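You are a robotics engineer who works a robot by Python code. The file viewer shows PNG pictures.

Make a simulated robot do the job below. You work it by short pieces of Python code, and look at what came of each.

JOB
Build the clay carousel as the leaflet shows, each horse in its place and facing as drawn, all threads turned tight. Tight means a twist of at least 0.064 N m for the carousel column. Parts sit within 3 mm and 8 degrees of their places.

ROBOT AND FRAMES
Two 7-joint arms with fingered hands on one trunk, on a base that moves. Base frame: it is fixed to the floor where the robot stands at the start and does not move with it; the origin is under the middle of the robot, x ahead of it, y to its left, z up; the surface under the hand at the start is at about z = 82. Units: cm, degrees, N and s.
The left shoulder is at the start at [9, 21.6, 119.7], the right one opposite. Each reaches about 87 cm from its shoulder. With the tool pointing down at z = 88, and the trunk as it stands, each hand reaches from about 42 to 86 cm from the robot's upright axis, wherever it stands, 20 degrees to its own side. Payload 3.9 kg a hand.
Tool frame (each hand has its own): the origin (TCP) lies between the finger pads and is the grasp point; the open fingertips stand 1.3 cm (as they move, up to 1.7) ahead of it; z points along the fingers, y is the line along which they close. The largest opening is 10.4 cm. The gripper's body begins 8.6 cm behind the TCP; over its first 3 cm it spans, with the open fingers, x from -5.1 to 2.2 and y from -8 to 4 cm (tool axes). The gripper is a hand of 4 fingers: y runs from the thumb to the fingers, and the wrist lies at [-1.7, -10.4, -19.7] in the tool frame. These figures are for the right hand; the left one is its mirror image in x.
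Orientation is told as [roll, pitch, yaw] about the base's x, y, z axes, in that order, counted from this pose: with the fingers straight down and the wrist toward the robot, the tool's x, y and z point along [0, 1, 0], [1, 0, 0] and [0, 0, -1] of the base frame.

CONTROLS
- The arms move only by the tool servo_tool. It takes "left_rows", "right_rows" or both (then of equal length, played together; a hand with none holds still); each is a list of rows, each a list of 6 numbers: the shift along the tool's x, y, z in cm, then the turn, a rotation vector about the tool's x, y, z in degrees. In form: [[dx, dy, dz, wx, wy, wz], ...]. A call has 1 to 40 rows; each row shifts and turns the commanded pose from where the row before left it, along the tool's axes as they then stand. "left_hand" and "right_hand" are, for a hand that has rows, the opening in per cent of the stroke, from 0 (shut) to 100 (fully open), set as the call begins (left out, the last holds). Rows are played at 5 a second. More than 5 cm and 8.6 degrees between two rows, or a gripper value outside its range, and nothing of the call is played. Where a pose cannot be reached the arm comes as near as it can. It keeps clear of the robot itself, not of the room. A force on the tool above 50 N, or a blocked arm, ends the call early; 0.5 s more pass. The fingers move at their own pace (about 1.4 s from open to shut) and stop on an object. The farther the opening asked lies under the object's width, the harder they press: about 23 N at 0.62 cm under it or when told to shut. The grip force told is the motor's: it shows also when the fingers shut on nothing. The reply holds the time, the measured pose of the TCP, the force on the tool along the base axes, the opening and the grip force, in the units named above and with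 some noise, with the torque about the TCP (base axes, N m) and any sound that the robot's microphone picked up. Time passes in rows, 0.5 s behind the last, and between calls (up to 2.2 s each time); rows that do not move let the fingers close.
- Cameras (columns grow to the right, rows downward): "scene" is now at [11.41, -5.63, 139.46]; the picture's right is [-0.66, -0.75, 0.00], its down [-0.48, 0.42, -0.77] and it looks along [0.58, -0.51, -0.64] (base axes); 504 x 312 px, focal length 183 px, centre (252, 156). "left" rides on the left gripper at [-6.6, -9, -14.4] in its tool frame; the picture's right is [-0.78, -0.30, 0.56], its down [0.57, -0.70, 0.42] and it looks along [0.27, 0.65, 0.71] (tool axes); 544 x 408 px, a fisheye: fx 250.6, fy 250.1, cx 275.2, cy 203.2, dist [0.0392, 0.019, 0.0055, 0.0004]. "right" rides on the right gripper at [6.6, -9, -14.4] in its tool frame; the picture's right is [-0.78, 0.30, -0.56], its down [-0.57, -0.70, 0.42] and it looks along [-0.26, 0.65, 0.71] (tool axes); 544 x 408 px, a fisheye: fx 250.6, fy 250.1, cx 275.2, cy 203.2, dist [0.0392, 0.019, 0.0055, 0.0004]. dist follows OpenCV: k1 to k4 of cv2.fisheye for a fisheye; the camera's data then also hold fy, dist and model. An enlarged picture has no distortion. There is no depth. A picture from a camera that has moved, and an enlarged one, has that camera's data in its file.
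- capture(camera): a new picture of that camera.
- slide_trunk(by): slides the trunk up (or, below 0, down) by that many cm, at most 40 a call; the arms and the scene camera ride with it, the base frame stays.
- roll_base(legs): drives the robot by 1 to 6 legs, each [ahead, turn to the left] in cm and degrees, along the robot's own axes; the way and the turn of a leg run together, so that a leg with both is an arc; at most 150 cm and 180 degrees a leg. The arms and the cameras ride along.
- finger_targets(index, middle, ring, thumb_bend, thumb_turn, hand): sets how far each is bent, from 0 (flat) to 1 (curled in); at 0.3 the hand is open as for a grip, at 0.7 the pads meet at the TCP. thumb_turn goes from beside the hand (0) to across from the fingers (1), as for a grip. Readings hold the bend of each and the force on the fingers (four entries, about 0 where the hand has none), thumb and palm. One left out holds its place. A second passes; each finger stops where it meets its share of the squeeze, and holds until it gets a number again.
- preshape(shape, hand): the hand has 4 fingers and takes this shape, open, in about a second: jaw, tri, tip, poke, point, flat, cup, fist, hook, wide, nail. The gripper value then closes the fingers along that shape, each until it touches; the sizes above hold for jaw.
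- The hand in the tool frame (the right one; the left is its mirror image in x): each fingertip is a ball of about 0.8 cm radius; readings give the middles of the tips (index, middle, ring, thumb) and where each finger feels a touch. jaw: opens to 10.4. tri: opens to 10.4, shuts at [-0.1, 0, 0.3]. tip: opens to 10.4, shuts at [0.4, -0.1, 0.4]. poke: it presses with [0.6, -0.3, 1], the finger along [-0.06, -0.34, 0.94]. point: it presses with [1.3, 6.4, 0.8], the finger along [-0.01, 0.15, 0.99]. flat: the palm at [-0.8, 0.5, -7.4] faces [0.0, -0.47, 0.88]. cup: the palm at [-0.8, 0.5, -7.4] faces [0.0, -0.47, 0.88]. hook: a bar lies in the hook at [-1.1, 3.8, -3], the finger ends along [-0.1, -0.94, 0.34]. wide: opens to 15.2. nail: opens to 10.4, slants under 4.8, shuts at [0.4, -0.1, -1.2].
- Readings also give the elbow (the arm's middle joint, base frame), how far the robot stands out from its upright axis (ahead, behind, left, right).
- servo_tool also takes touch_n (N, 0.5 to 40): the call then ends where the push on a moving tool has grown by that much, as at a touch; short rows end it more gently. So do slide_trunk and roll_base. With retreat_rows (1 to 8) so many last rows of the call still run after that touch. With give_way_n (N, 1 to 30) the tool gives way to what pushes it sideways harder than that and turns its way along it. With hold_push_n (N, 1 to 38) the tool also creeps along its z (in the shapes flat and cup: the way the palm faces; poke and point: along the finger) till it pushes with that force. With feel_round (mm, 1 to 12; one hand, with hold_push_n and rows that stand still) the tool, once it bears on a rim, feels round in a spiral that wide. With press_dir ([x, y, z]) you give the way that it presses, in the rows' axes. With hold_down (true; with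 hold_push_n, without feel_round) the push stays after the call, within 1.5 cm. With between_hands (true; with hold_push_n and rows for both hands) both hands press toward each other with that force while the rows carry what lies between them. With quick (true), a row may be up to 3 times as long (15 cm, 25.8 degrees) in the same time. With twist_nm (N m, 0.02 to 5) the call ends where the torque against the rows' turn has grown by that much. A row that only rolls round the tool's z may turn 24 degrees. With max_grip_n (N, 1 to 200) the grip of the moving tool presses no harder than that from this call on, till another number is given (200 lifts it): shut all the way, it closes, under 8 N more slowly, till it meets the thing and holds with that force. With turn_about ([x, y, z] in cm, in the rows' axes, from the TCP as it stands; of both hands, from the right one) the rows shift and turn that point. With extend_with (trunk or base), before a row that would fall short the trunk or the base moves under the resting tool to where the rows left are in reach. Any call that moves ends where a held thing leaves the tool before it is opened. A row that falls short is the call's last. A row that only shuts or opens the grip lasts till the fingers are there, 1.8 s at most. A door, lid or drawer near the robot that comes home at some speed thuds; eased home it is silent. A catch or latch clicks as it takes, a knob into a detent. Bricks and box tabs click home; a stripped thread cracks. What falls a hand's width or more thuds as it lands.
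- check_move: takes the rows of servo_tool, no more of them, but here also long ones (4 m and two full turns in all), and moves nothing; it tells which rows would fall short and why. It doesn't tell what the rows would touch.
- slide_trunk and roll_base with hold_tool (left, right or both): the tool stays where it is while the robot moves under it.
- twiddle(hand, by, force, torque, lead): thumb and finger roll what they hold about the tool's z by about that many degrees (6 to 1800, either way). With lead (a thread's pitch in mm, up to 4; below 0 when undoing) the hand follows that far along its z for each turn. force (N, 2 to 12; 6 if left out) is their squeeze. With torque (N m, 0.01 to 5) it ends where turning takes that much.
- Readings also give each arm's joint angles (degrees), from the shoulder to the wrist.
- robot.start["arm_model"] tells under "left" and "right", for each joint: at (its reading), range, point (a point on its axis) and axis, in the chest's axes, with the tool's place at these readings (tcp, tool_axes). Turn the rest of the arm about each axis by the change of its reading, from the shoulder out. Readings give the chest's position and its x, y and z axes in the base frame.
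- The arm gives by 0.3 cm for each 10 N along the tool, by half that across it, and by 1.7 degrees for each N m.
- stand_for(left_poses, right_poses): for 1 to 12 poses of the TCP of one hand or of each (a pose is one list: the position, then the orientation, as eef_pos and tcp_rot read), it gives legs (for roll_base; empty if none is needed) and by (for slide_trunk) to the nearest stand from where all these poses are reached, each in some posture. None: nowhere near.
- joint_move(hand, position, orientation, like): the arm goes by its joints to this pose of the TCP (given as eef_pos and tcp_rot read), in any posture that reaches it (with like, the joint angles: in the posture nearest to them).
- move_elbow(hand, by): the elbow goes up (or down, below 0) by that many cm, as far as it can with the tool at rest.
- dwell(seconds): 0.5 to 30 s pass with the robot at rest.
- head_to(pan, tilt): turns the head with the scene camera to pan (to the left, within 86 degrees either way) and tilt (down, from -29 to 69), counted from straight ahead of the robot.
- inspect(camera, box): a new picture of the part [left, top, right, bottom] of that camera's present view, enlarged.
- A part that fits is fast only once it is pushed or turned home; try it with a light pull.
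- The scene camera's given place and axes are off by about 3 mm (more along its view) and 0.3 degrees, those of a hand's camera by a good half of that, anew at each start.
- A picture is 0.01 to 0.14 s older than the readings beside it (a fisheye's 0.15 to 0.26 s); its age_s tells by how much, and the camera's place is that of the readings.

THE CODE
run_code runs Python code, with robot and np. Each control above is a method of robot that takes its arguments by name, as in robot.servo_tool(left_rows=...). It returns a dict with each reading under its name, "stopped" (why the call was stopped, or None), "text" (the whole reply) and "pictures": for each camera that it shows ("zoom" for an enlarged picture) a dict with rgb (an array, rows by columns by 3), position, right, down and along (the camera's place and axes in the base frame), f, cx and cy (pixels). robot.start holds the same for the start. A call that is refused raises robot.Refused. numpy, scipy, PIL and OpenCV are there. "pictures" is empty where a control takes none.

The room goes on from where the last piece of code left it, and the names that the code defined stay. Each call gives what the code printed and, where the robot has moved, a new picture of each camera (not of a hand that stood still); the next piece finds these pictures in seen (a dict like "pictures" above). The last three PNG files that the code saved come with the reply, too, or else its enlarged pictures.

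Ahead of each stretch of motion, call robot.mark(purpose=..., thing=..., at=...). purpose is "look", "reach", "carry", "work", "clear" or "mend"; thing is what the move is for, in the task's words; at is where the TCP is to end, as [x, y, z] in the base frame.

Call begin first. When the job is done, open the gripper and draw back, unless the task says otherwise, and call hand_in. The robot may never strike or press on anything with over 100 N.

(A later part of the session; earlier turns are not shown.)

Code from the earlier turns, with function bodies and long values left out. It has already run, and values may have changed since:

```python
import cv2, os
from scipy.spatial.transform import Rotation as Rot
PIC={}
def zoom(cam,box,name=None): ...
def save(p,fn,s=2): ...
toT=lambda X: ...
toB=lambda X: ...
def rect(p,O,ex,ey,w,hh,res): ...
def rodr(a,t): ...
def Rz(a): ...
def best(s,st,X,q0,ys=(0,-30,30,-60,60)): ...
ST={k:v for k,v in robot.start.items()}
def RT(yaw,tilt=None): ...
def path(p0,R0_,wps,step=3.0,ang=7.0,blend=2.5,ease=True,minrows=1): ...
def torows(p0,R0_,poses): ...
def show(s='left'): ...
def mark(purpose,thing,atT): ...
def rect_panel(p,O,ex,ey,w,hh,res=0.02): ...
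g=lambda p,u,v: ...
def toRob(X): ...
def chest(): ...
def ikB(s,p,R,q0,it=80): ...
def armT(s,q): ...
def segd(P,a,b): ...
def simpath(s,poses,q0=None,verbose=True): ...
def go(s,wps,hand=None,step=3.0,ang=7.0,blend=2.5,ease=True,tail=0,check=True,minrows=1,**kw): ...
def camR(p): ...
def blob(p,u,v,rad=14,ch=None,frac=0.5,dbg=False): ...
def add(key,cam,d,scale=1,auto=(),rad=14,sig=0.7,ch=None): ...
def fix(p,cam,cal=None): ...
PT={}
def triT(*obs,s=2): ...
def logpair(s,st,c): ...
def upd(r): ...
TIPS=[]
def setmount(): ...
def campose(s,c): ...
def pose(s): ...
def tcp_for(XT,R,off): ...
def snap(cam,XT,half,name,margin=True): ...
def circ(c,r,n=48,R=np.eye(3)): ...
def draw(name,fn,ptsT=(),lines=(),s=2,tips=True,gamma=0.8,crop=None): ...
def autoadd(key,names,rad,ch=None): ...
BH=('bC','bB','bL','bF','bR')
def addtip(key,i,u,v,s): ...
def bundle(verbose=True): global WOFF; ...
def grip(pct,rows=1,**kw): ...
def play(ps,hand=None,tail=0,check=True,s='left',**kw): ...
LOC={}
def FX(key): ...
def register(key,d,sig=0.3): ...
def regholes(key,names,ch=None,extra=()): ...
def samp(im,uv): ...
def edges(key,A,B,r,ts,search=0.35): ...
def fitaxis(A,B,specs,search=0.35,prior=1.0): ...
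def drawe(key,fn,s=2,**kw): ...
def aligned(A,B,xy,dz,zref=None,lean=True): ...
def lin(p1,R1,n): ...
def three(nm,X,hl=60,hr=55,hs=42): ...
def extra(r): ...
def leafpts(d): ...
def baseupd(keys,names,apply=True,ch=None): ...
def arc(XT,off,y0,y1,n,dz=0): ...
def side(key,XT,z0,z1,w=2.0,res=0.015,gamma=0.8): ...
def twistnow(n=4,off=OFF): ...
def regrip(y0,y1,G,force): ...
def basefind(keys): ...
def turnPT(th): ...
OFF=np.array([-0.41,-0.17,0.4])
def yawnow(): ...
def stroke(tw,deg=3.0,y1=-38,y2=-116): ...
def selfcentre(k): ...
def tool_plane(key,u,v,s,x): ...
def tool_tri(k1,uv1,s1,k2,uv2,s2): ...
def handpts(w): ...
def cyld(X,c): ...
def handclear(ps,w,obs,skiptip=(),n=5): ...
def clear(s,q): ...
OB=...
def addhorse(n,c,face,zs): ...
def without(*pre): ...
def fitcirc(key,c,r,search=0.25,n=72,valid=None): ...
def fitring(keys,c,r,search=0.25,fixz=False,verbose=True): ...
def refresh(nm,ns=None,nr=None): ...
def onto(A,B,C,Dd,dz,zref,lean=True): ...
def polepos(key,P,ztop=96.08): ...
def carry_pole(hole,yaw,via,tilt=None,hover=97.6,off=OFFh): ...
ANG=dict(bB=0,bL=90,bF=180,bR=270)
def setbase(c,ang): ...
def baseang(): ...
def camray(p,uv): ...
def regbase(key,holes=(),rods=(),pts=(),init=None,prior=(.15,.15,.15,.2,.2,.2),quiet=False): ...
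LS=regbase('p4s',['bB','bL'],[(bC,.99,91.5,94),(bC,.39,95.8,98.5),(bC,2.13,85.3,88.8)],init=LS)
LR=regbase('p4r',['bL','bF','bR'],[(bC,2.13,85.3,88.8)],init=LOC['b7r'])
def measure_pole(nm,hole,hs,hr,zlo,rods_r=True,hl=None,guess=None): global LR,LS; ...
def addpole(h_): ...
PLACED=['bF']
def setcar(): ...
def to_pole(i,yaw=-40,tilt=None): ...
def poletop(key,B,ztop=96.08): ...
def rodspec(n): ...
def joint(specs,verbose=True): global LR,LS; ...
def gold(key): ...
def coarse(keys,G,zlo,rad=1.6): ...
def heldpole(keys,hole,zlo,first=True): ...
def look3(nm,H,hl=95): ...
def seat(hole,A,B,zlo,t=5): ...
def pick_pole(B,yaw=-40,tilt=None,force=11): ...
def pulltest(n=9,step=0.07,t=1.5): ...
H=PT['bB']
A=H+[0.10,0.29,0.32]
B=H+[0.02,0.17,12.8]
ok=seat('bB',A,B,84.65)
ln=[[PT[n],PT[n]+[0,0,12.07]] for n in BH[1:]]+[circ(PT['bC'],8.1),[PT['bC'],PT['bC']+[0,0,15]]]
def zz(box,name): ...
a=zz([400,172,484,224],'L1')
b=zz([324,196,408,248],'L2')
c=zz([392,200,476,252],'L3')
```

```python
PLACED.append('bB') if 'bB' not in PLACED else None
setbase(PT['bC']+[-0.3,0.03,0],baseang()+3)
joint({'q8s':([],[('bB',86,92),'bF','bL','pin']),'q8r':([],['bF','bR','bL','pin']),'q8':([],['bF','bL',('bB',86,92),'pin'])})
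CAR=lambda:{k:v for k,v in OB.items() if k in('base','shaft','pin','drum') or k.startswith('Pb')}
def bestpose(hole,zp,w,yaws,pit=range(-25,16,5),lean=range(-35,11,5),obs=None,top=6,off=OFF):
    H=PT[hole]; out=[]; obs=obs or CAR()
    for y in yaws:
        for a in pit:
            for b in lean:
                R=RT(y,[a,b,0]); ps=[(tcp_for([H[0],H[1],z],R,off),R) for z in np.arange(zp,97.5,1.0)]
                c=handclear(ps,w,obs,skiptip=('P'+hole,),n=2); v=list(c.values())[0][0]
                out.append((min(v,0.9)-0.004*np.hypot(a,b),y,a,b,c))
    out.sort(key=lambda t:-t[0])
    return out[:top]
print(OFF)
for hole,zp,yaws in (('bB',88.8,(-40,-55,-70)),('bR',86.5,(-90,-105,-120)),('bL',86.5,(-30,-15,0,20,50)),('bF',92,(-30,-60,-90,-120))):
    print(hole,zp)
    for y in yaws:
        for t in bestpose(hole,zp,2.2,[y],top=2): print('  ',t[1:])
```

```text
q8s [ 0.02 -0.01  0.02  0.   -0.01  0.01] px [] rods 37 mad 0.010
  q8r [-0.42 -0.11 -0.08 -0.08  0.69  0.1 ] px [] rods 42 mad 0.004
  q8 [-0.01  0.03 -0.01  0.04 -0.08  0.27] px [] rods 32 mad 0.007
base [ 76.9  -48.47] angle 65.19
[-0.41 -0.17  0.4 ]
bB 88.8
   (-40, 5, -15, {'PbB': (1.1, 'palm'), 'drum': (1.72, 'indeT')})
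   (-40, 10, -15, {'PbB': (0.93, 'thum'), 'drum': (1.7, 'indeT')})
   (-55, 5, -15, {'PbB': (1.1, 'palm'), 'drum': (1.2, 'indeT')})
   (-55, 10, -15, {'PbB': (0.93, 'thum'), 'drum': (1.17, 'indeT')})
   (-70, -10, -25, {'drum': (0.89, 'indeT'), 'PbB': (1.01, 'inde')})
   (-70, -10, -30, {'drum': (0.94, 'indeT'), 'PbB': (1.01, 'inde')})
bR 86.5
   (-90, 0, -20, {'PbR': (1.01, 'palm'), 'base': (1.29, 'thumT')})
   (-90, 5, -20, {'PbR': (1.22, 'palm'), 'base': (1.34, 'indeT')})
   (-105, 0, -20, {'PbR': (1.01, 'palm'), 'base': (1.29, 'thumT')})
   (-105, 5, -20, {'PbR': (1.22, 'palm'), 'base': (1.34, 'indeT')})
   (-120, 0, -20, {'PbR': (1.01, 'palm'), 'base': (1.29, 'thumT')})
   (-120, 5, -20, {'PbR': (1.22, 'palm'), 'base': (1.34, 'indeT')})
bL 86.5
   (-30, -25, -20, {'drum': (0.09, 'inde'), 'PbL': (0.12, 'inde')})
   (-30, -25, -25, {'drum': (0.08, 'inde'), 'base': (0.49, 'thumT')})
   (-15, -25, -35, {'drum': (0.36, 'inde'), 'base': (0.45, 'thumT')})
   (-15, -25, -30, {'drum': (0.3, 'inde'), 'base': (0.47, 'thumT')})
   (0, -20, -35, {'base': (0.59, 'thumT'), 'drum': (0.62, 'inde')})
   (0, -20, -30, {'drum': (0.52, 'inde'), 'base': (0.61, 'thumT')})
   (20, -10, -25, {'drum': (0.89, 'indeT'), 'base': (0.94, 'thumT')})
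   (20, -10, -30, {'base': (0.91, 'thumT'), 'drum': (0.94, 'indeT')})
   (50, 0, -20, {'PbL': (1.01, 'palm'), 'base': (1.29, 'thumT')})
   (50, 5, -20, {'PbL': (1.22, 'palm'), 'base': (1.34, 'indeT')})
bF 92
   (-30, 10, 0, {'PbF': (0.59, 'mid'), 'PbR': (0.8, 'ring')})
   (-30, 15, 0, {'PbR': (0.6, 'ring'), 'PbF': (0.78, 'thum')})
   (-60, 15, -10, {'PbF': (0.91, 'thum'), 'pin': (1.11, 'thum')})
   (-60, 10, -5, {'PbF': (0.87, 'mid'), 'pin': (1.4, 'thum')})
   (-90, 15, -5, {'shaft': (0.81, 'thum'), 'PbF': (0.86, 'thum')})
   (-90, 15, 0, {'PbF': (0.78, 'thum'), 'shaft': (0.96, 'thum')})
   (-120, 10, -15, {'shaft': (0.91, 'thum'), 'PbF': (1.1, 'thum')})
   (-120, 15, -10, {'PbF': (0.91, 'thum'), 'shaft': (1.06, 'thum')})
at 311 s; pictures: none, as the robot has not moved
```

```python
for zp in (88.8,90):
  for y in (-45,-60,-75,-90,-110):
    for t in bestpose('bF',zp,2.2,[y],pit=range(0,41,5),lean=range(-25,21,5),top=1): print(zp,t[1:])
def sweep(X,yaws,tilt=None):
    q0=np.array(ST['left_joint angles'],float); o,Rn=pose('left')
    for ys in yaws:
        q=q0.copy()
        for p,R in path(o,Rn,[(tcp_for(X,RT(ys[0],tilt),OFF),RT(ys[0],tilt))]): q,e=ikB('left',p,R,q)
        for y in ys:
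            R=RT(y,tilt); q,e=ikB('left',tcp_for(X,R,OFF),R,q); c=clear('left',q)
            if y%20==0: print('   yaw',y,'err %.2f'%e,q.round(0),{k:round(float(v),1) for k,v in c.items() if k in('fore','wr','cam','parts','wall')})
print('wh'); sweep(PT['wh']-[0,0,0.8],[range(-40,81,5)],[-12,0,0])
print('ph'); sweep(PT['ph']-[0,0,0.8],[range(-60,-201,-5)],[-12,0,0])
print('bL'); sweep(PT['bL']+[0,0,2.5],[range(-40,61,5)],[-5,-22,0])
```

```text
88.8 (-45, 15, 20, {'PbF': (0.17, 'mid'), 'drum': (1.64, 'thumT')})
88.8 (-60, 35, -25, {'PbF': (0.51, 'thum'), 'drum': (0.54, 'thumT')})
88.8 (-75, 30, -20, {'drum': (0.39, 'thumT'), 'PbF': (0.56, 'thum')})
88.8 (-90, 35, -25, {'drum': (0.46, 'thumT'), 'PbF': (0.51, 'thum')})
88.8 (-110, 30, -20, {'PbF': (0.56, 'thum'), 'drum': (0.57, 'thumT')})
90 (-45, 5, 0, {'pin': (0.3, 'palm'), 'PbF': (0.39, 'mid')})
90 (-60, 10, -10, {'PbF': (0.58, 'thum'), 'shaft': (0.75, 'thum')})
90 (-75, 30, -25, {'PbF': (0.66, 'thum'), 'drum': (0.71, 'thumT')})
90 (-90, 30, -25, {'drum': (0.6, 'thumT'), 'PbF': (0.66, 'thum')})
90 (-110, 30, -25, {'PbF': (0.66, 'thum'), 'drum': (0.69, 'thumT')})
wh
   yaw -40 err 0.01 [ 26.  49. -37.  87.  40. -36.  20.] {'fore': 24.9, 'wr': 26.4, 'cam': 27.5, 'parts': 7.7, 'wall': 17.3}
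   yaw -20 err 0.00 [ 22.  38. -31.  87.  12. -49.  45.] {'fore': 21.3, 'wr': 22.8, 'cam': 24.2, 'parts': 5.0, 'wall': 20.4}
   yaw 0 err 0.00 [ 23.  29. -30.  84.  -5. -63.  63.] {'fore': 17.5, 'wr': 19.0, 'cam': 22.6, 'parts': 4.2, 'wall': 22.0}
   yaw 20 err 0.00 [ 28.  22. -29.  76. -15. -77.  78.] {'fore': 14.6, 'wr': 16.1, 'cam': 23.3, 'parts': 4.5, 'wall': 21.8}
   yaw 40 err 0.00 [ 36.  14. -28.  62. -20. -89.  92.] {'fore': 12.9, 'wr': 15.0, 'cam': 25.9, 'parts': -0.1, 'wall': 20.0}
   yaw 60 err 0.00 [ 47.   8. -26.  42. -19. -97. 107.] {'fore': 11.4, 'wr': 16.2, 'cam': 29.7, 'parts': -3.0, 'wall': 16.7}
   yaw 80 err 0.88 [  77.   11. -118.   25.   89.  -93.  136.] {'fore': 9.5, 'wr': 17.2, 'cam': 33.3, 'parts': -3.4, 'wall': 12.9}
ph
   yaw -60 err 0.02 [ -2.  67. -32. 124.  38. -30.  16.] {'fore': 26.1, 'wr': 27.6, 'cam': 26.4, 'parts': 11.9, 'wall': 33.8}
   yaw -80 err 0.01 [ 20.  80. -49. 120.  88. -22. -27.] {'fore': 26.5, 'wr': 28.0, 'cam': 30.1, 'parts': 10.3, 'wall': 28.9}
   yaw -100 err 0.00 [ 25.  73. -44. 109. 114. -44. -62.] {'fore': 26.7, 'wr': 28.2, 'cam': 33.0, 'parts': 9.6, 'wall': 23.9}
   yaw -120 err 0.00 [ 31.  65. -44.  97. 118. -65. -79.] {'fore': 26.5, 'wr': 28.0, 'cam': 34.9, 'parts': 10.3, 'wall': 19.5}
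   yaw -140 err 0.00 [ 39.  58. -47.  87. 118. -82. -93.] {'fore': 25.1, 'wr': 26.6, 'cam': 35.6, 'parts': 9.6, 'wall': 16.2}
   yaw -160 err 0.00 [  46.   50.  -51.   78.  115.  -97. -105.] {'fore': 22.5, 'wr': 24.0, 'cam': 35.3, 'parts': 8.7, 'wall': 14.4}
   yaw -180 err 0.00 [  52.   44.  -56.   72.  110. -108. -118.] {'fore': 18.9, 'wr': 20.4, 'cam': 34.0, 'parts': 8.5, 'wall': 14.3}
   yaw -200 err 0.00 [  61.   42.  -71.   71.  111. -111. -133.] {'fore': 14.5, 'wr': 16.0, 'cam': 31.7, 'parts': 4.4, 'wall': 15.8}
bL
   yaw -40 err 0.01 [ 27.  36. -40.  97.  40. -48.  37.] {'fore': 10.6, 'wr': 12.1, 'cam': 11.0, 'parts': 9.3, 'wall': 25.3}
   yaw -20 err 0.00 [ 21.  28. -38. 100.  13. -56.  61.] {'fore': 7.5, 'wr': 9.0, 'cam': 7.9, 'parts': 9.6, 'wall': 30.1}
   yaw 0 err 0.00 [ 18.  18. -38.  98.  -8. -67.  80.] {'fore': 3.4, 'wr': 4.9, 'cam': 6.0, 'parts': 9.9, 'wall': 34.0}
   yaw 20 err 0.00 [ 19.   9. -39.  92. -23. -79.  97.] {'fore': -1.2, 'wr': 0.3, 'cam': 6.3, 'parts': 9.9, 'wall': 36.5}
   yaw 40 err 0.00 [ 24.   0. -38.  81. -31. -92. 112.] {'fore': -5.1, 'wr': -3.6, 'cam': 7.9, 'parts': 9.9, 'wall': 37.2}
   yaw 60 err 0.00 [  31.   -8.  -34.   67.  -35. -103.  127.] {'fore': -6.1, 'wr': -2.6, 'cam': 10.4, 'parts': 9.9, 'wall': 36.1}
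at 311 s; pictures: none, as the robot has not moved
```

```python
for hole,zps,yaws in (('bL',(86.5,87.5,88.5,89.5),(-130,-110,-90,-20,-10,0,10)),('bF',(89,90,91),(-30,-45,-55,-65,-130))):
    for zp in zps:
        for y in yaws:
            t=bestpose(hole,zp,1.9,[y],pit=range(-8,13,4),lean=range(-32,13,4),top=1)[0]
            if t[0]>-0.1: print(hole,zp,t[1:])
for k in ('pu_l','k1r'): print(k,toT(FX(k)['position']))
save(np.hstack([side('k1r',PT['or2'],81.5,88,w=1.5),side('k1r',PT['pu2'],81.5,88,w=1.5),side('pu_l',PT['pu2'],81.5,88,w=1.5)]),'a.png',1.8)
```

```text
bL 86.5 (0, -8, -32, {'drum': (0.28, 'inde'), 'PbL': (0.91, 'inde')})
bL 86.5 (10, -8, -32, {'drum': (0.66, 'inde'), 'PbL': (0.91, 'inde')})
bL 87.5 (0, -8, -32, {'drum': (0.28, 'inde'), 'PbL': (0.91, 'inde')})
bL 87.5 (10, -8, -32, {'drum': (0.66, 'inde'), 'PbL': (0.91, 'inde')})
bL 88.5 (-130, 4, 4, {'PbL': (-0.01, 'mid'), 'pin': (0.11, 'palm')})
bL 88.5 (-110, 4, 4, {'PbL': (-0.01, 'mid'), 'pin': (0.1, 'palm')})
bL 88.5 (0, -8, -32, {'drum': (0.28, 'inde'), 'PbL': (0.91, 'inde')})
bL 88.5 (10, -8, -32, {'drum': (0.66, 'inde'), 'PbL': (0.91, 'inde')})
bL 89.5 (-130, 8, 0, {'pin': (0.12, 'palm'), 'PbL': (0.16, 'thum')})
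bL 89.5 (-110, 8, 4, {'PbL': (0.12, 'thum'), 'shaft': (0.16, 'ring')})
bL 89.5 (-20, -8, -20, {'drum': (-0.01, 'inde'), 'shaft': (0.71, 'inde')})
bL 89.5 (-10, -8, -32, {'drum': (0.18, 'inde'), 'PbL': (0.91, 'inde')})
bL 89.5 (0, -8, -32, {'drum': (0.41, 'inde'), 'PbL': (0.91, 'inde')})
bL 89.5 (10, -8, -32, {'drum': (0.7, 'indeT'), 'PbL': (0.91, 'inde')})
bF 89 (-30, 4, 4, {'PbF': (-0.01, 'mid'), 'pin': (0.22, 'palm')})
bF 89 (-45, 4, 4, {'PbF': (-0.01, 'mid'), 'pin': (0.26, 'palm')})
bF 89 (-55, 12, -8, {'PbF': (0.1, 'thum'), 'pin': (0.22, 'palm')})
bF 89 (-65, 8, -4, {'PbF': (0.2, 'thum'), 'pin': (0.29, 'palm')})
bF 89 (-130, 12, -32, {'drum': (0.74, 'thum'), 'PbF': (1.12, 'thum')})
bF 90 (-30, 8, 0, {'pin': (0.16, 'palm'), 'shaft': (0.21, 'ring')})
bF 90 (-45, 8, 0, {'PbF': (0.29, 'thum'), 'pin': (0.63, 'palm')})
bF 90 (-55, 8, -8, {'pin': (0.44, 'palm'), 'PbF': (0.61, 'thum')})
bF 90 (-65, 8, -8, {'PbF': (0.61, 'thum'), 'shaft': (0.68, 'thum')})
bF 90 (-130, 12, -16, {'drum': (0.81, 'thumT'), 'PbF': (0.89, 'thum')})
bF 91 (-30, 12, 0, {'shaft': (0.43, 'ring'), 'PbF': (0.48, 'thum')})
bF 91 (-45, 8, -4, {'PbF': (0.76, 'mid'), 'shaft': (0.89, 'ring')})
bF 91 (-55, 8, -8, {'PbF': (0.98, 'mid'), 'pin': (1.16, 'thum')})
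bF 91 (-65, 8, -8, {'pin': (0.87, 'thum'), 'shaft': (0.95, 'thum')})
bF 91 (-130, 8, -8, {'shaft': (0.96, 'thum'), 'PbF': (0.98, 'mid')})
pu_l [ 76.26   5.6  111.91]
k1r [ 63.59 -73.65 117.64]
at 311 s; pictures: a.png
```

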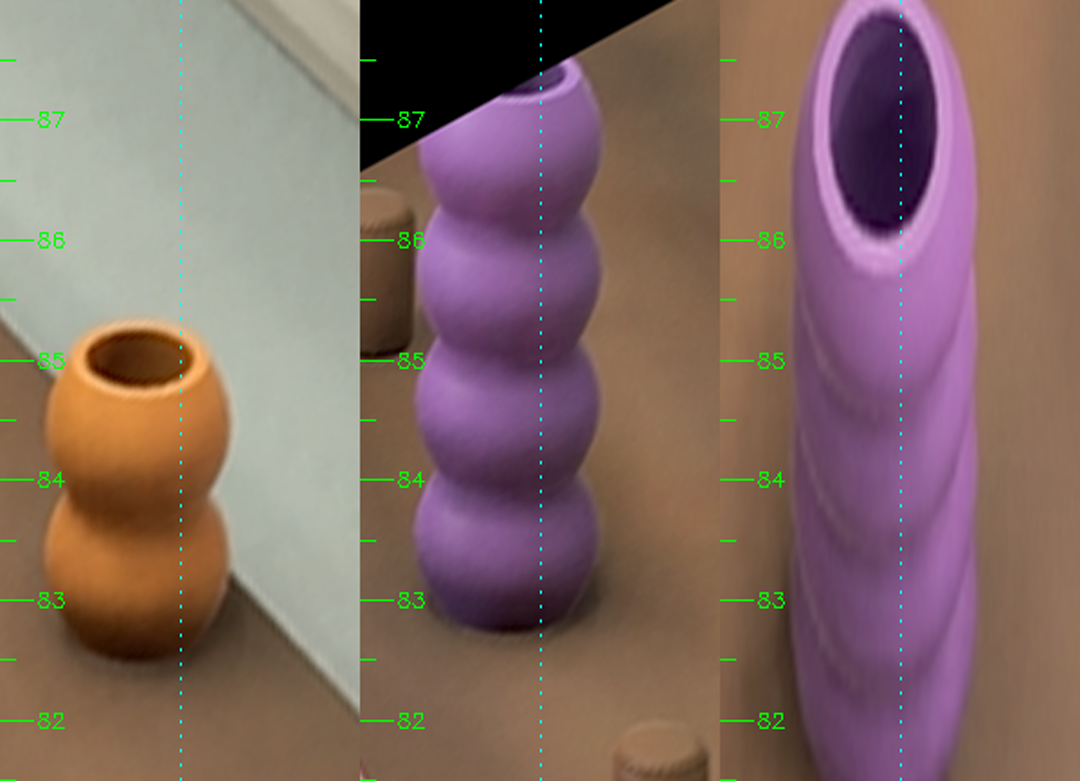

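```python
snap('right',PT['bh'],22,'bh_r'); LOC['bh_r']=LR
def horseview(key,c,face,lat=0.0,res=0.012,z0=82,z1=89,w=4):
    p=FX(key); ex=toB([np.cos(np.radians(face)),np.sin(np.radians(face)),0]); ey=np.cross([0,0,1.],ex); X=toB([c[0],c[1],z1])
    sgn=np.sign((p['position']-X)@ey)
    im=np.ascontiguousarray(rect(p,X+ey*sgn*lat-ex*w,ex,np.array([0,0,-1.]),2*w,z1-z0,res)).astype(np.uint8)
    for z in np.arange(z0,z1,1.0):
        y=int((z1-z)/res); im[y:y+1,::6]=(0,255,0); cv2.putText(im,'%d'%z,(2,y-3),0,0.45,(0,255,0),1)
    for t in range(-w,w):
        x=int((t+w)/res); im[::6,x]=(0,255,255); cv2.putText(im,'%d'%t,(x+2,12),0,0.45,(0,255,255),1)
    return im
snap('scene',PT['ph'],14,'ph_s'); LOC['ph_s']=LS
snap('right',PT['ph'],22,'ph_r'); LOC['ph_r']=LR
save(np.hstack([horseview('bh_r',PT['bh'],-45,0.75),horseview('ph_s',PT['ph'],90,0.75)]),'a.png',1.2)
draw('bh_r','b.png',[PT['bh']],tips=False); draw('ph_s','c.png',[PT['ph']],tips=False)
```

```text
at 311 s; pictures: a.png, b.png, c.png
```

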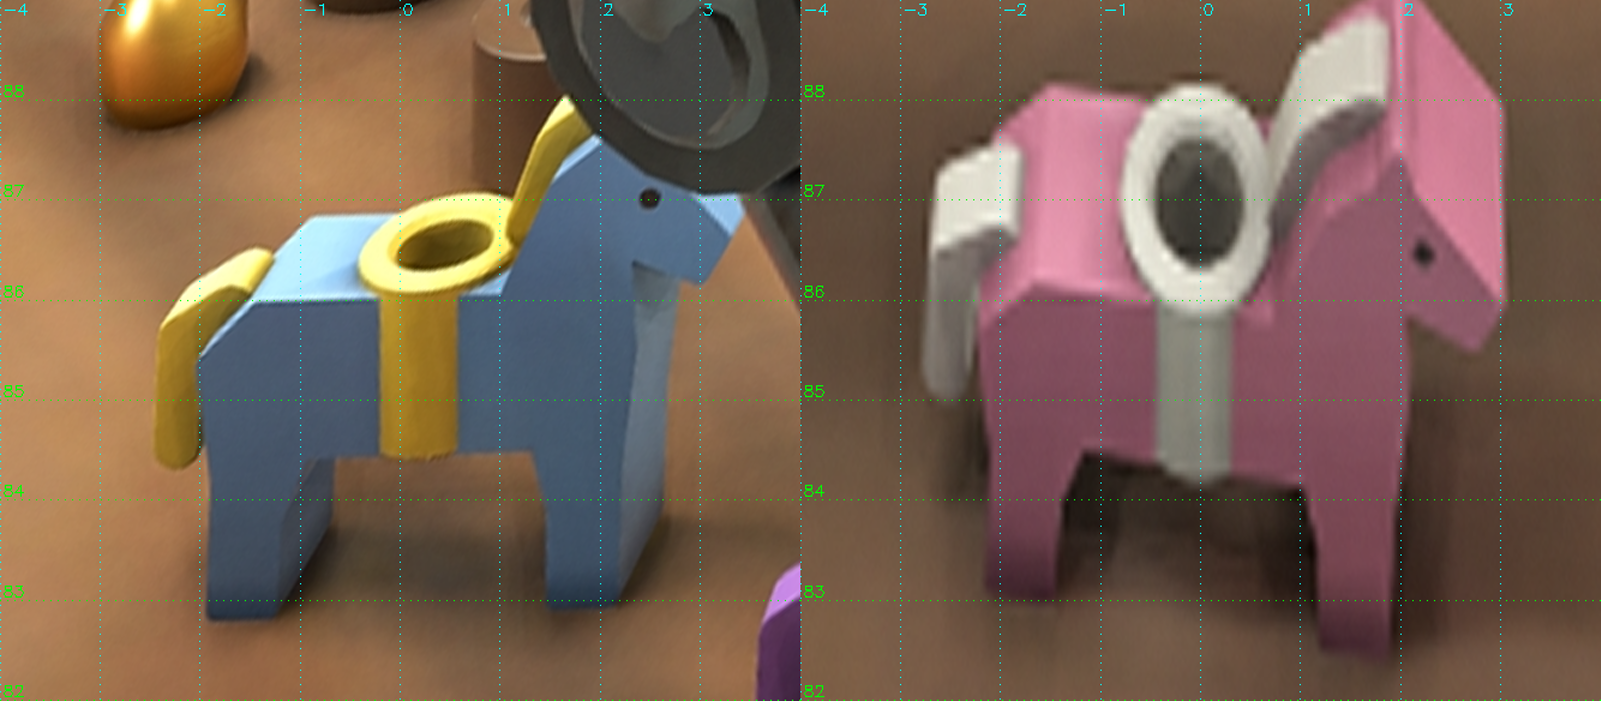

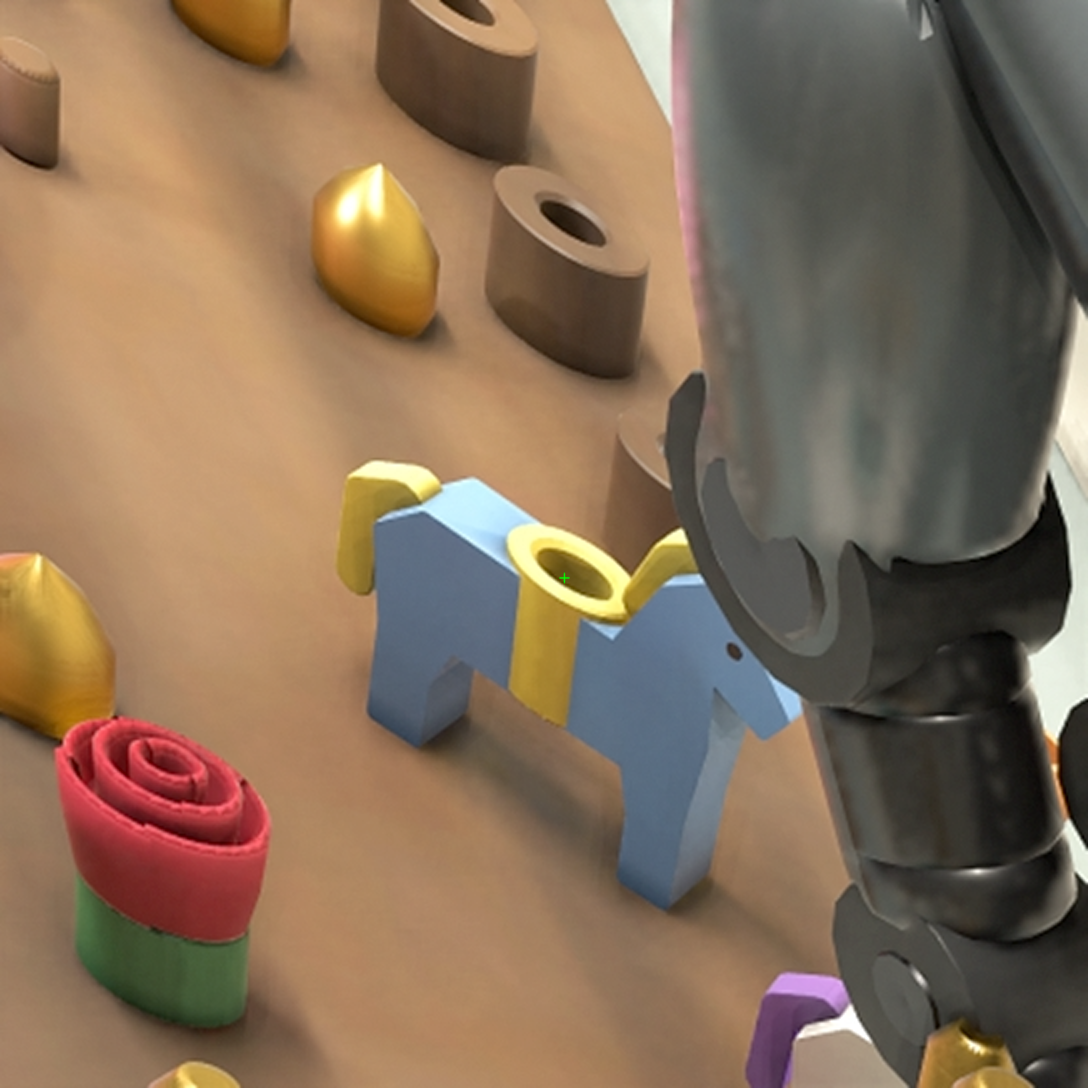

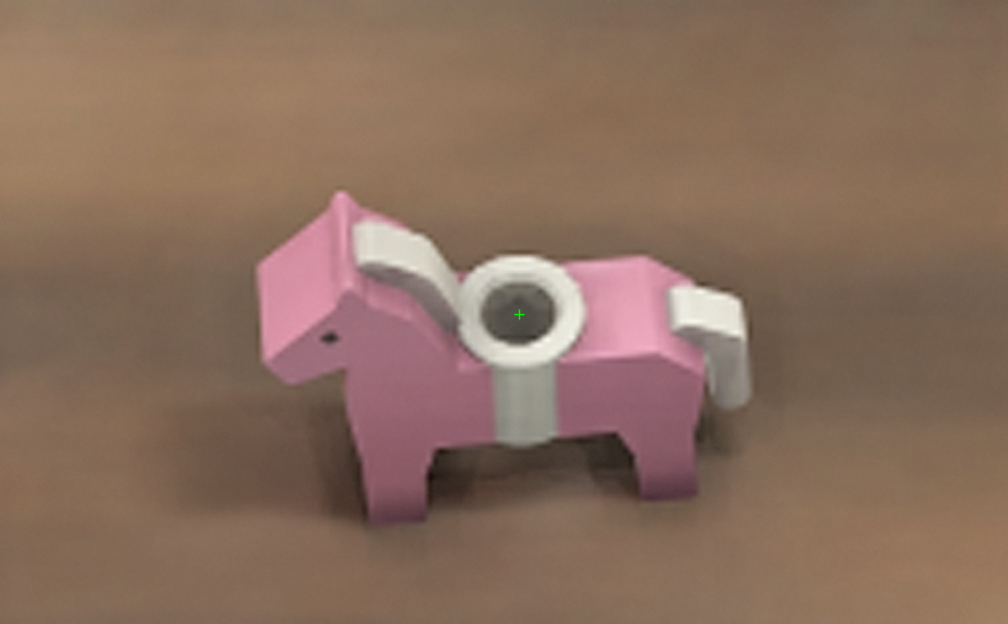

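```python
print([ (round(t[1],2),round(t[2],1),t[3][0],t[3][3]) for t in TIPS if t[0]=='tip' and 0.9<t[1]<2.6][-12:])
def RL(direc,lean=0,pitch=0,w=1.3):
    """hand orientation whose thumb-to-index line is level and points along table direction direc; lean about that line"""
    l=np.array([-0.8,1.53+1.01*w,0.12]); l/=np.linalg.norm(l); z=np.array([0,0,1.]); z=z-l*(l@z); z/=np.linalg.norm(z); M=np.c_[np.cross(l,z),l,z]
    return RT(direc,[pitch,0,0])@Rot.from_rotvec([0,lean,0],degrees=True).as_matrix()@M.T
def hplan(hole,rev,t,zp,lean,pitch=0,w=1.9,obs=None):
    phi=baseang()+ANG[hole]; f=Rz(phi+90)@[1,0,0]; R=RL(phi if rev else phi+180,lean,pitch); G=PT[hole]+f*t
    ps=[(tcp_for([G[0],G[1],z],R,OFF),R) for z in np.arange(zp,99.5,1.0)]
    return ps,handclear(ps,w,obs or CAR(),skiptip=('P'+hole,),n=3)
print(ANG,baseang())
for nm,hole,rev,opts in (('wh','bF',True,((1.4,90.3),(1.5,91.0),(1.5,92))),('ph','bR',True,((1.4,88.0),(1.5,88.8),(1.5,89.8),(1.5,90.8))),('bh','bB',False,((-1.3,90.0),(-1.3,91),(0,90),(0,91))),('yh','bL',False,((-1.3,87.8),(-1.3,88.8),(-1.3,89.8)))):
    for t,zp in opts:
        res=[(list(hplan(hole,rev,t,zp,l)[1].values())[0][0],l) for l in range(-35,11,5)]
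        l=max(res,key=lambda a:min(a[0],0.8)-0.003*abs(a[1]))[1]; print(nm,t,zp,'lean',l,hplan(hole,rev,t,zp,l)[1])
```

```text
[(1.45, 12.8, [-0.76, 1.37, 0.37], [-0.01, -1.51, 0.19]), (1.45, 13.4, [-0.74, 1.25, 0.37], [-0.01, -1.51, 0.19]), (1.45, 13.2, [-0.74, 1.25, 0.37], [-0.01, -1.51, 0.19]), (2.15, 0.1, [-0.77, 1.77, 0.44], [0.09, -1.91, 0.19]), (2.0, 0.1, [-0.75, 1.77, 0.5], [-0.01, -2.02, 0.35]), (2.0, 0.1, [-0.75, 1.77, 0.5], [-0.01, -2.02, 0.35]), (2.21, 0.1, [-0.76, 1.85, 0.42], [0.07, -1.99, 0.27]), (2.21, 0.1, [-0.76, 1.85, 0.42], [0.07, -1.99, 0.27]), (2.35, 0.0, [-0.86, 1.74, 0.34], [0.03, -2.03, 0.24]), (2.35, 0.1, [-0.86, 1.74, 0.34], [0.03, -2.03, 0.24]), (2.22, 0.1, [-0.81, 1.9, 0.45], [-0.12, -2.1, 0.3]), (2.22, 0.0, [-0.81, 1.9, 0.45], [-0.12, -2.1, 0.3])]
{'bB': 0, 'bL': 90, 'bF': 180, 'bR': 270} 65.18982460293132
wh 1.4 90.3 lean -20 {'shaft': (0.42, 'thum'), 'drum': (0.51, 'thumT'), 'PbR': (0.68, 'thum')}
wh 1.5 91.0 lean -20 {'shaft': (0.55, 'thum'), 'PbR': (0.77, 'thum'), 'drum': (0.91, 'thumT')}
wh 1.5 92 lean -25 {'PbR': (0.77, 'thum'), 'shaft': (0.86, 'thum'), 'pin': (1.43, 'thum')}
ph 1.4 88.0 lean -30 {'drum': (-0.16, 'thum'), 'PbB': (0.02, 'thum'), 'shaft': (0.97, 'thum')}
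ph 1.5 88.8 lean -30 {'drum': (-0.03, 'thum'), 'PbB': (-0.02, 'thum'), 'shaft': (1.04, 'thum')}
ph 1.5 89.8 lean -20 {'drum': (0.3, 'thum'), 'shaft': (0.5, 'thum'), 'PbB': (0.57, 'thum')}
ph 1.5 90.8 lean -20 {'shaft': (0.53, 'thum'), 'PbB': (0.7, 'thum'), 'drum': (0.8, 'thumT')}
bh -1.3 90.0 lean -35 {'drum': (0.43, 'inde'), 'PbR': (0.78, 'inde'), 'wall': (1.14, 'wris')}
bh -1.3 91 lean -5 {'shaft': (0.81, 'inde'), 'drum': (0.88, 'indeT'), 'pin': (1.41, 'inde')}
bh 0 90 lean 0 {'drum': (-0.02, 'inde'), 'shaft': (0.05, 'inde'), 'PbB': (0.32, 'mid')}
bh 0 91 lean -25 {'drum': (0.58, 'indeT'), 'shaft': (0.67, 'inde'), 'PbB': (1.11, 'inde')}
yh -1.3 87.8 lean -35 {'drum': (0.32, 'inde'), 'PbB': (0.78, 'inde'), 'shaft': (1.45, 'inde')}
yh -1.3 88.8 lean -35 {'drum': (0.32, 'inde'), 'PbB': (0.78, 'inde'), 'shaft': (1.45, 'inde')}
yh -1.3 89.8 lean -35 {'drum': (0.37, 'inde'), 'PbB': (0.78, 'inde'), 'shaft': (1.45, 'inde')}
at 311 s; pictures: none, as the robot has not moved
```

```python
def slerp(R0,R1,t): return R0@Rot.from_rotvec(t*Rot.from_matrix(R0.T@R1).as_rotvec()).as_matrix()
o,Rn=pose('left'); R=RT(-45,[4,-15,0]); P=PT['pu2']
o1=o+Rn@[0.3,0,0]
wps=[(o1+[0,0,6],Rn),(tcp_for([81,-30,101],slerp(Rn,R,0.4),OFF),slerp(Rn,R,0.4)),(tcp_for([P[0],P[1]-1,94],R,OFF),R),(tcp_for([P[0],P[1],89.6],R,OFF),R)]
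ps=[(o+Rn@[0.15,0,0],Rn),(o1,Rn),(o1,Rn)]+path(o1,Rn,wps,step=3.2,blend=3)
print(len(ps),handclear(ps[3:],2.6,OB,n=4)); simpath('left',ps)
mark('clear','pole',toT(o1)+[0,0,6]); mark('reach','purple spacer',[P[0],P[1],89.9])
r=play(ps,hand=26,tail=1)
snap('left',P-[0,0,1],45,'s1'); snap('scene',P-[0,0,2],16,'s1s'); snap('scene',PT['bC']+[0,0,6],42,'s1c'); snap('right',PT['bC']+[0,0,6],60,'s1r')
LOC['s1c']=LS; LOC['s1r']=LR
ln=[[PT[n],PT[n]+[0,0,12.07]] for n in BH[1:]]
draw('s1','a.png',[P],[circ(P,0.45)]); draw('s1s','b.png',[P]); draw('s1c','c.png',[PT[n]+[0,0,12.07] for n in BH[1:]],ln,s=2.4,tips=False)
```

```text
21 {'PbB': (0.52, 'thumT'), 'pu2': (2.08, 'indeT'), 'PbR': (2.81, 'inde'), 'shaft': (3.18, 'indeT')}
ikerr 0.01 {'fore': 11.2, 'wr': 12.7, 'hand': 18.7, 'cam': 12.8, 'fing': 21.1, 'parts': 12.5, 'wall': 14.5, 'elbowdeg': 82.7} q [ 11.  69.  -9.  83.  96. -64. -23.]
left t=316.0 T [81.53 -5.28 90.41] rpyT [-14.9    4.17 -45.86] w 2.66 gf 0.0 F [-0.1, 0.3, -1.1] M [-0.02, 0.03, -0.03] stop: None
at 316 s; pictures: scene, left, a.png, b.png, c.png
```

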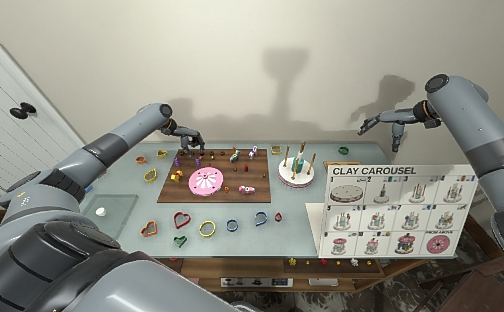

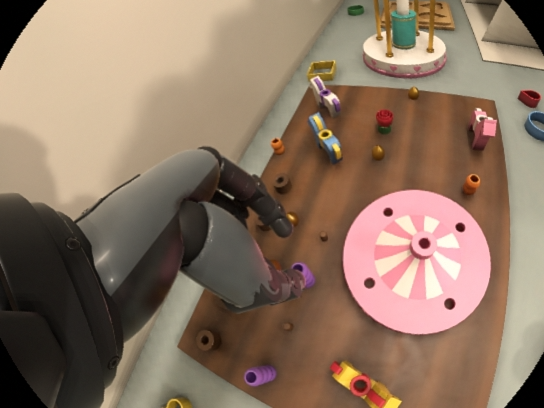

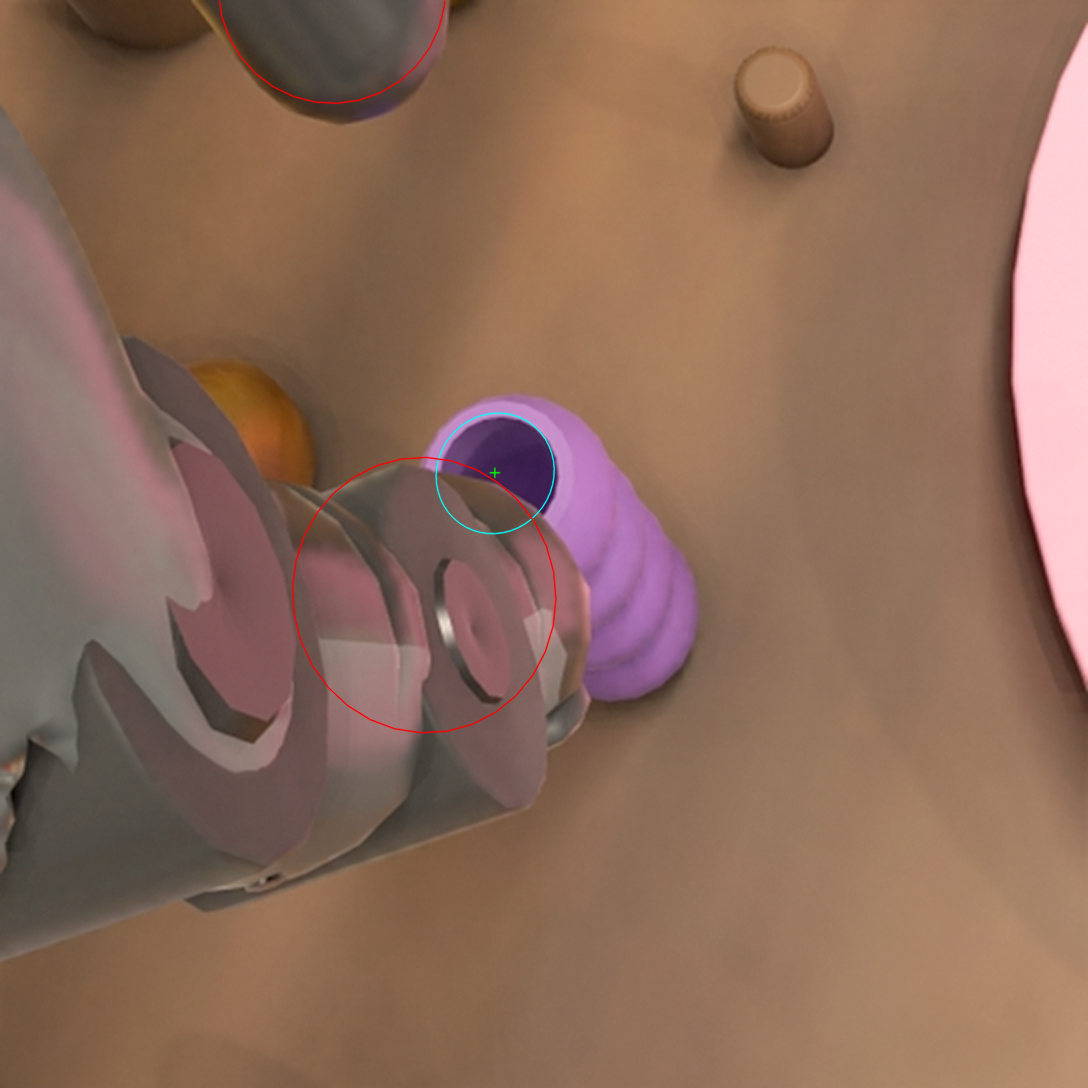

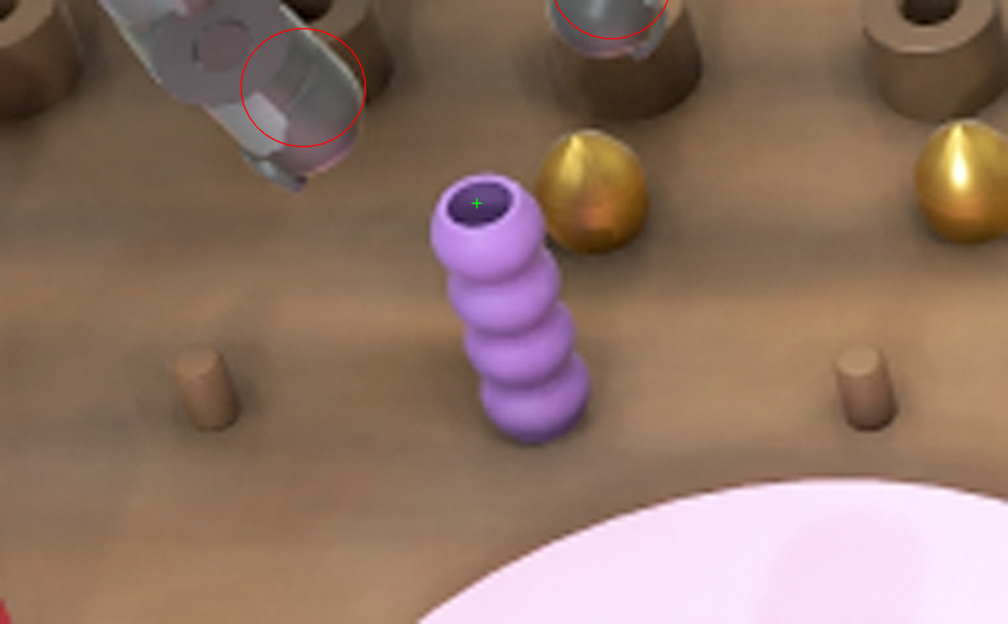

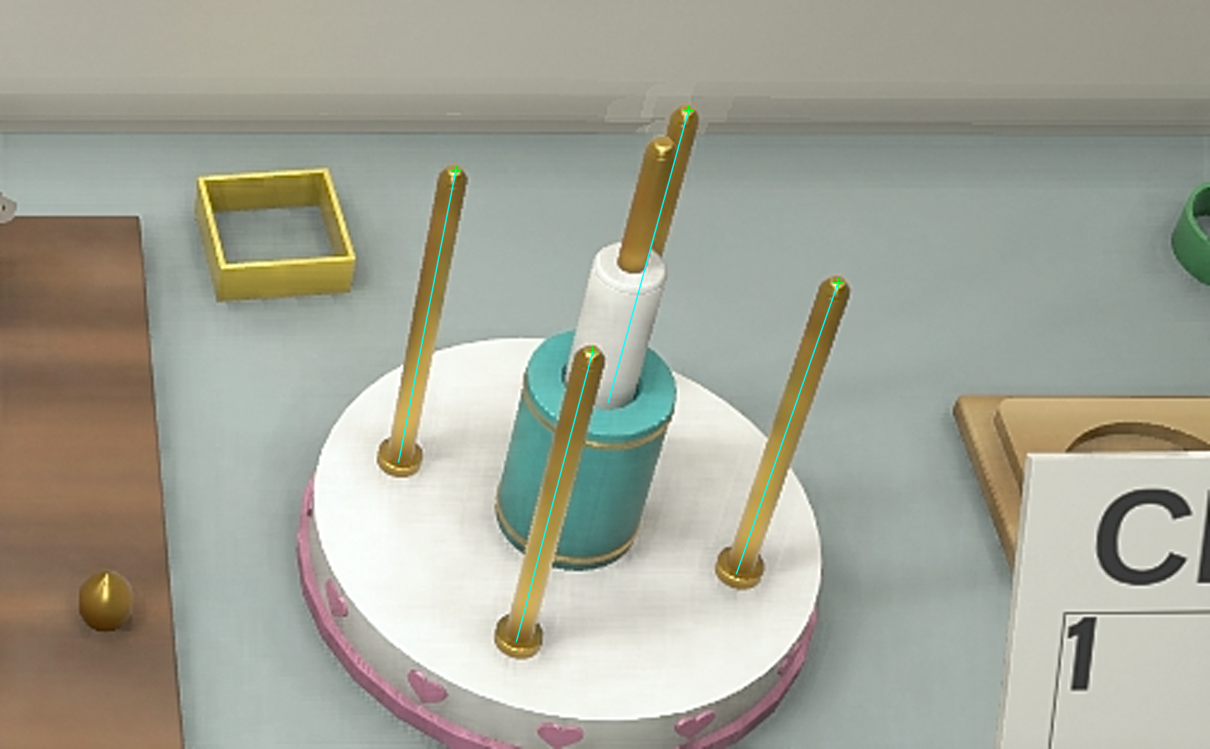

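```python
OFFb=np.array([-0.38,-0.11,0.30])
def pinch(G,R,thing,force=8,off=OFFb,step=1.2,tail=4):
    o,Rn=pose('left'); mark('reach',thing,toT(tcp_for(G,R,off)))
    play(path(o,Rn,[(tcp_for(G,R,off),R)],step=step),tail=2)
    o,Rn=pose('left'); e=toT(o+Rn@off)-G; print('pinch err',e)
    r=play(lin(o-toB(e*0.7),Rn,1),hand=0,tail=tail,max_grip_n=force); print(ST['left_fingertips'],ST['left_finger forces'],ST['left_touch'])
    return r
c,rr=fitring(['s1s'],P,0.45,0.15,fixz=True)
G=np.array([80.97,-5.25,85.9])
r=pinch(G,R,'purple spacer')
snap('left',P-[0,0,1.5],45,'s2'); snap('scene',P-[0,0,1.5],16,'s2s'); snap('right',P-[0,0,2],14,'s2r')
draw('s2','a.png',[P],[circ(P,0.45)]); draw('s2s','b.png',[P])
```

```text
ring ['s1s'] [80.93 -5.26 87.03] r 0.45 inliers 69/69
left t=317.7 T [81.26 -4.9  85.92] rpyT [-14.84   4.27 -45.34] w 2.66 gf 0.0 F [-0.5, -0.4, -0.5] M [0.02, 0.01, 0.01] stop: None
pinch err [-0.11  0.13 -0.16]
left t=319.2 T [81.34 -5.05 86.01] rpyT [-14.83   4.28 -45.34] w 0.9 gf 7.9 F [-0.4, 0.7, 0.3] M [-0.04, 0.02, 0.03] stop: None
[[-0.82, 1.11, 0.38], [1.06, -0.3, -5.15], [3.0, -0.78, -5.85], [0.08, -1.29, 0.27]] [6.6, 0.0, 0.1, 0.1, 6.3, 0.0] [[-0.48, 0.55, 0.43], None, None, [-0.16, -0.86, 0.36]]
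at 319 s; pictures: scene, left, a.png, b.png
```

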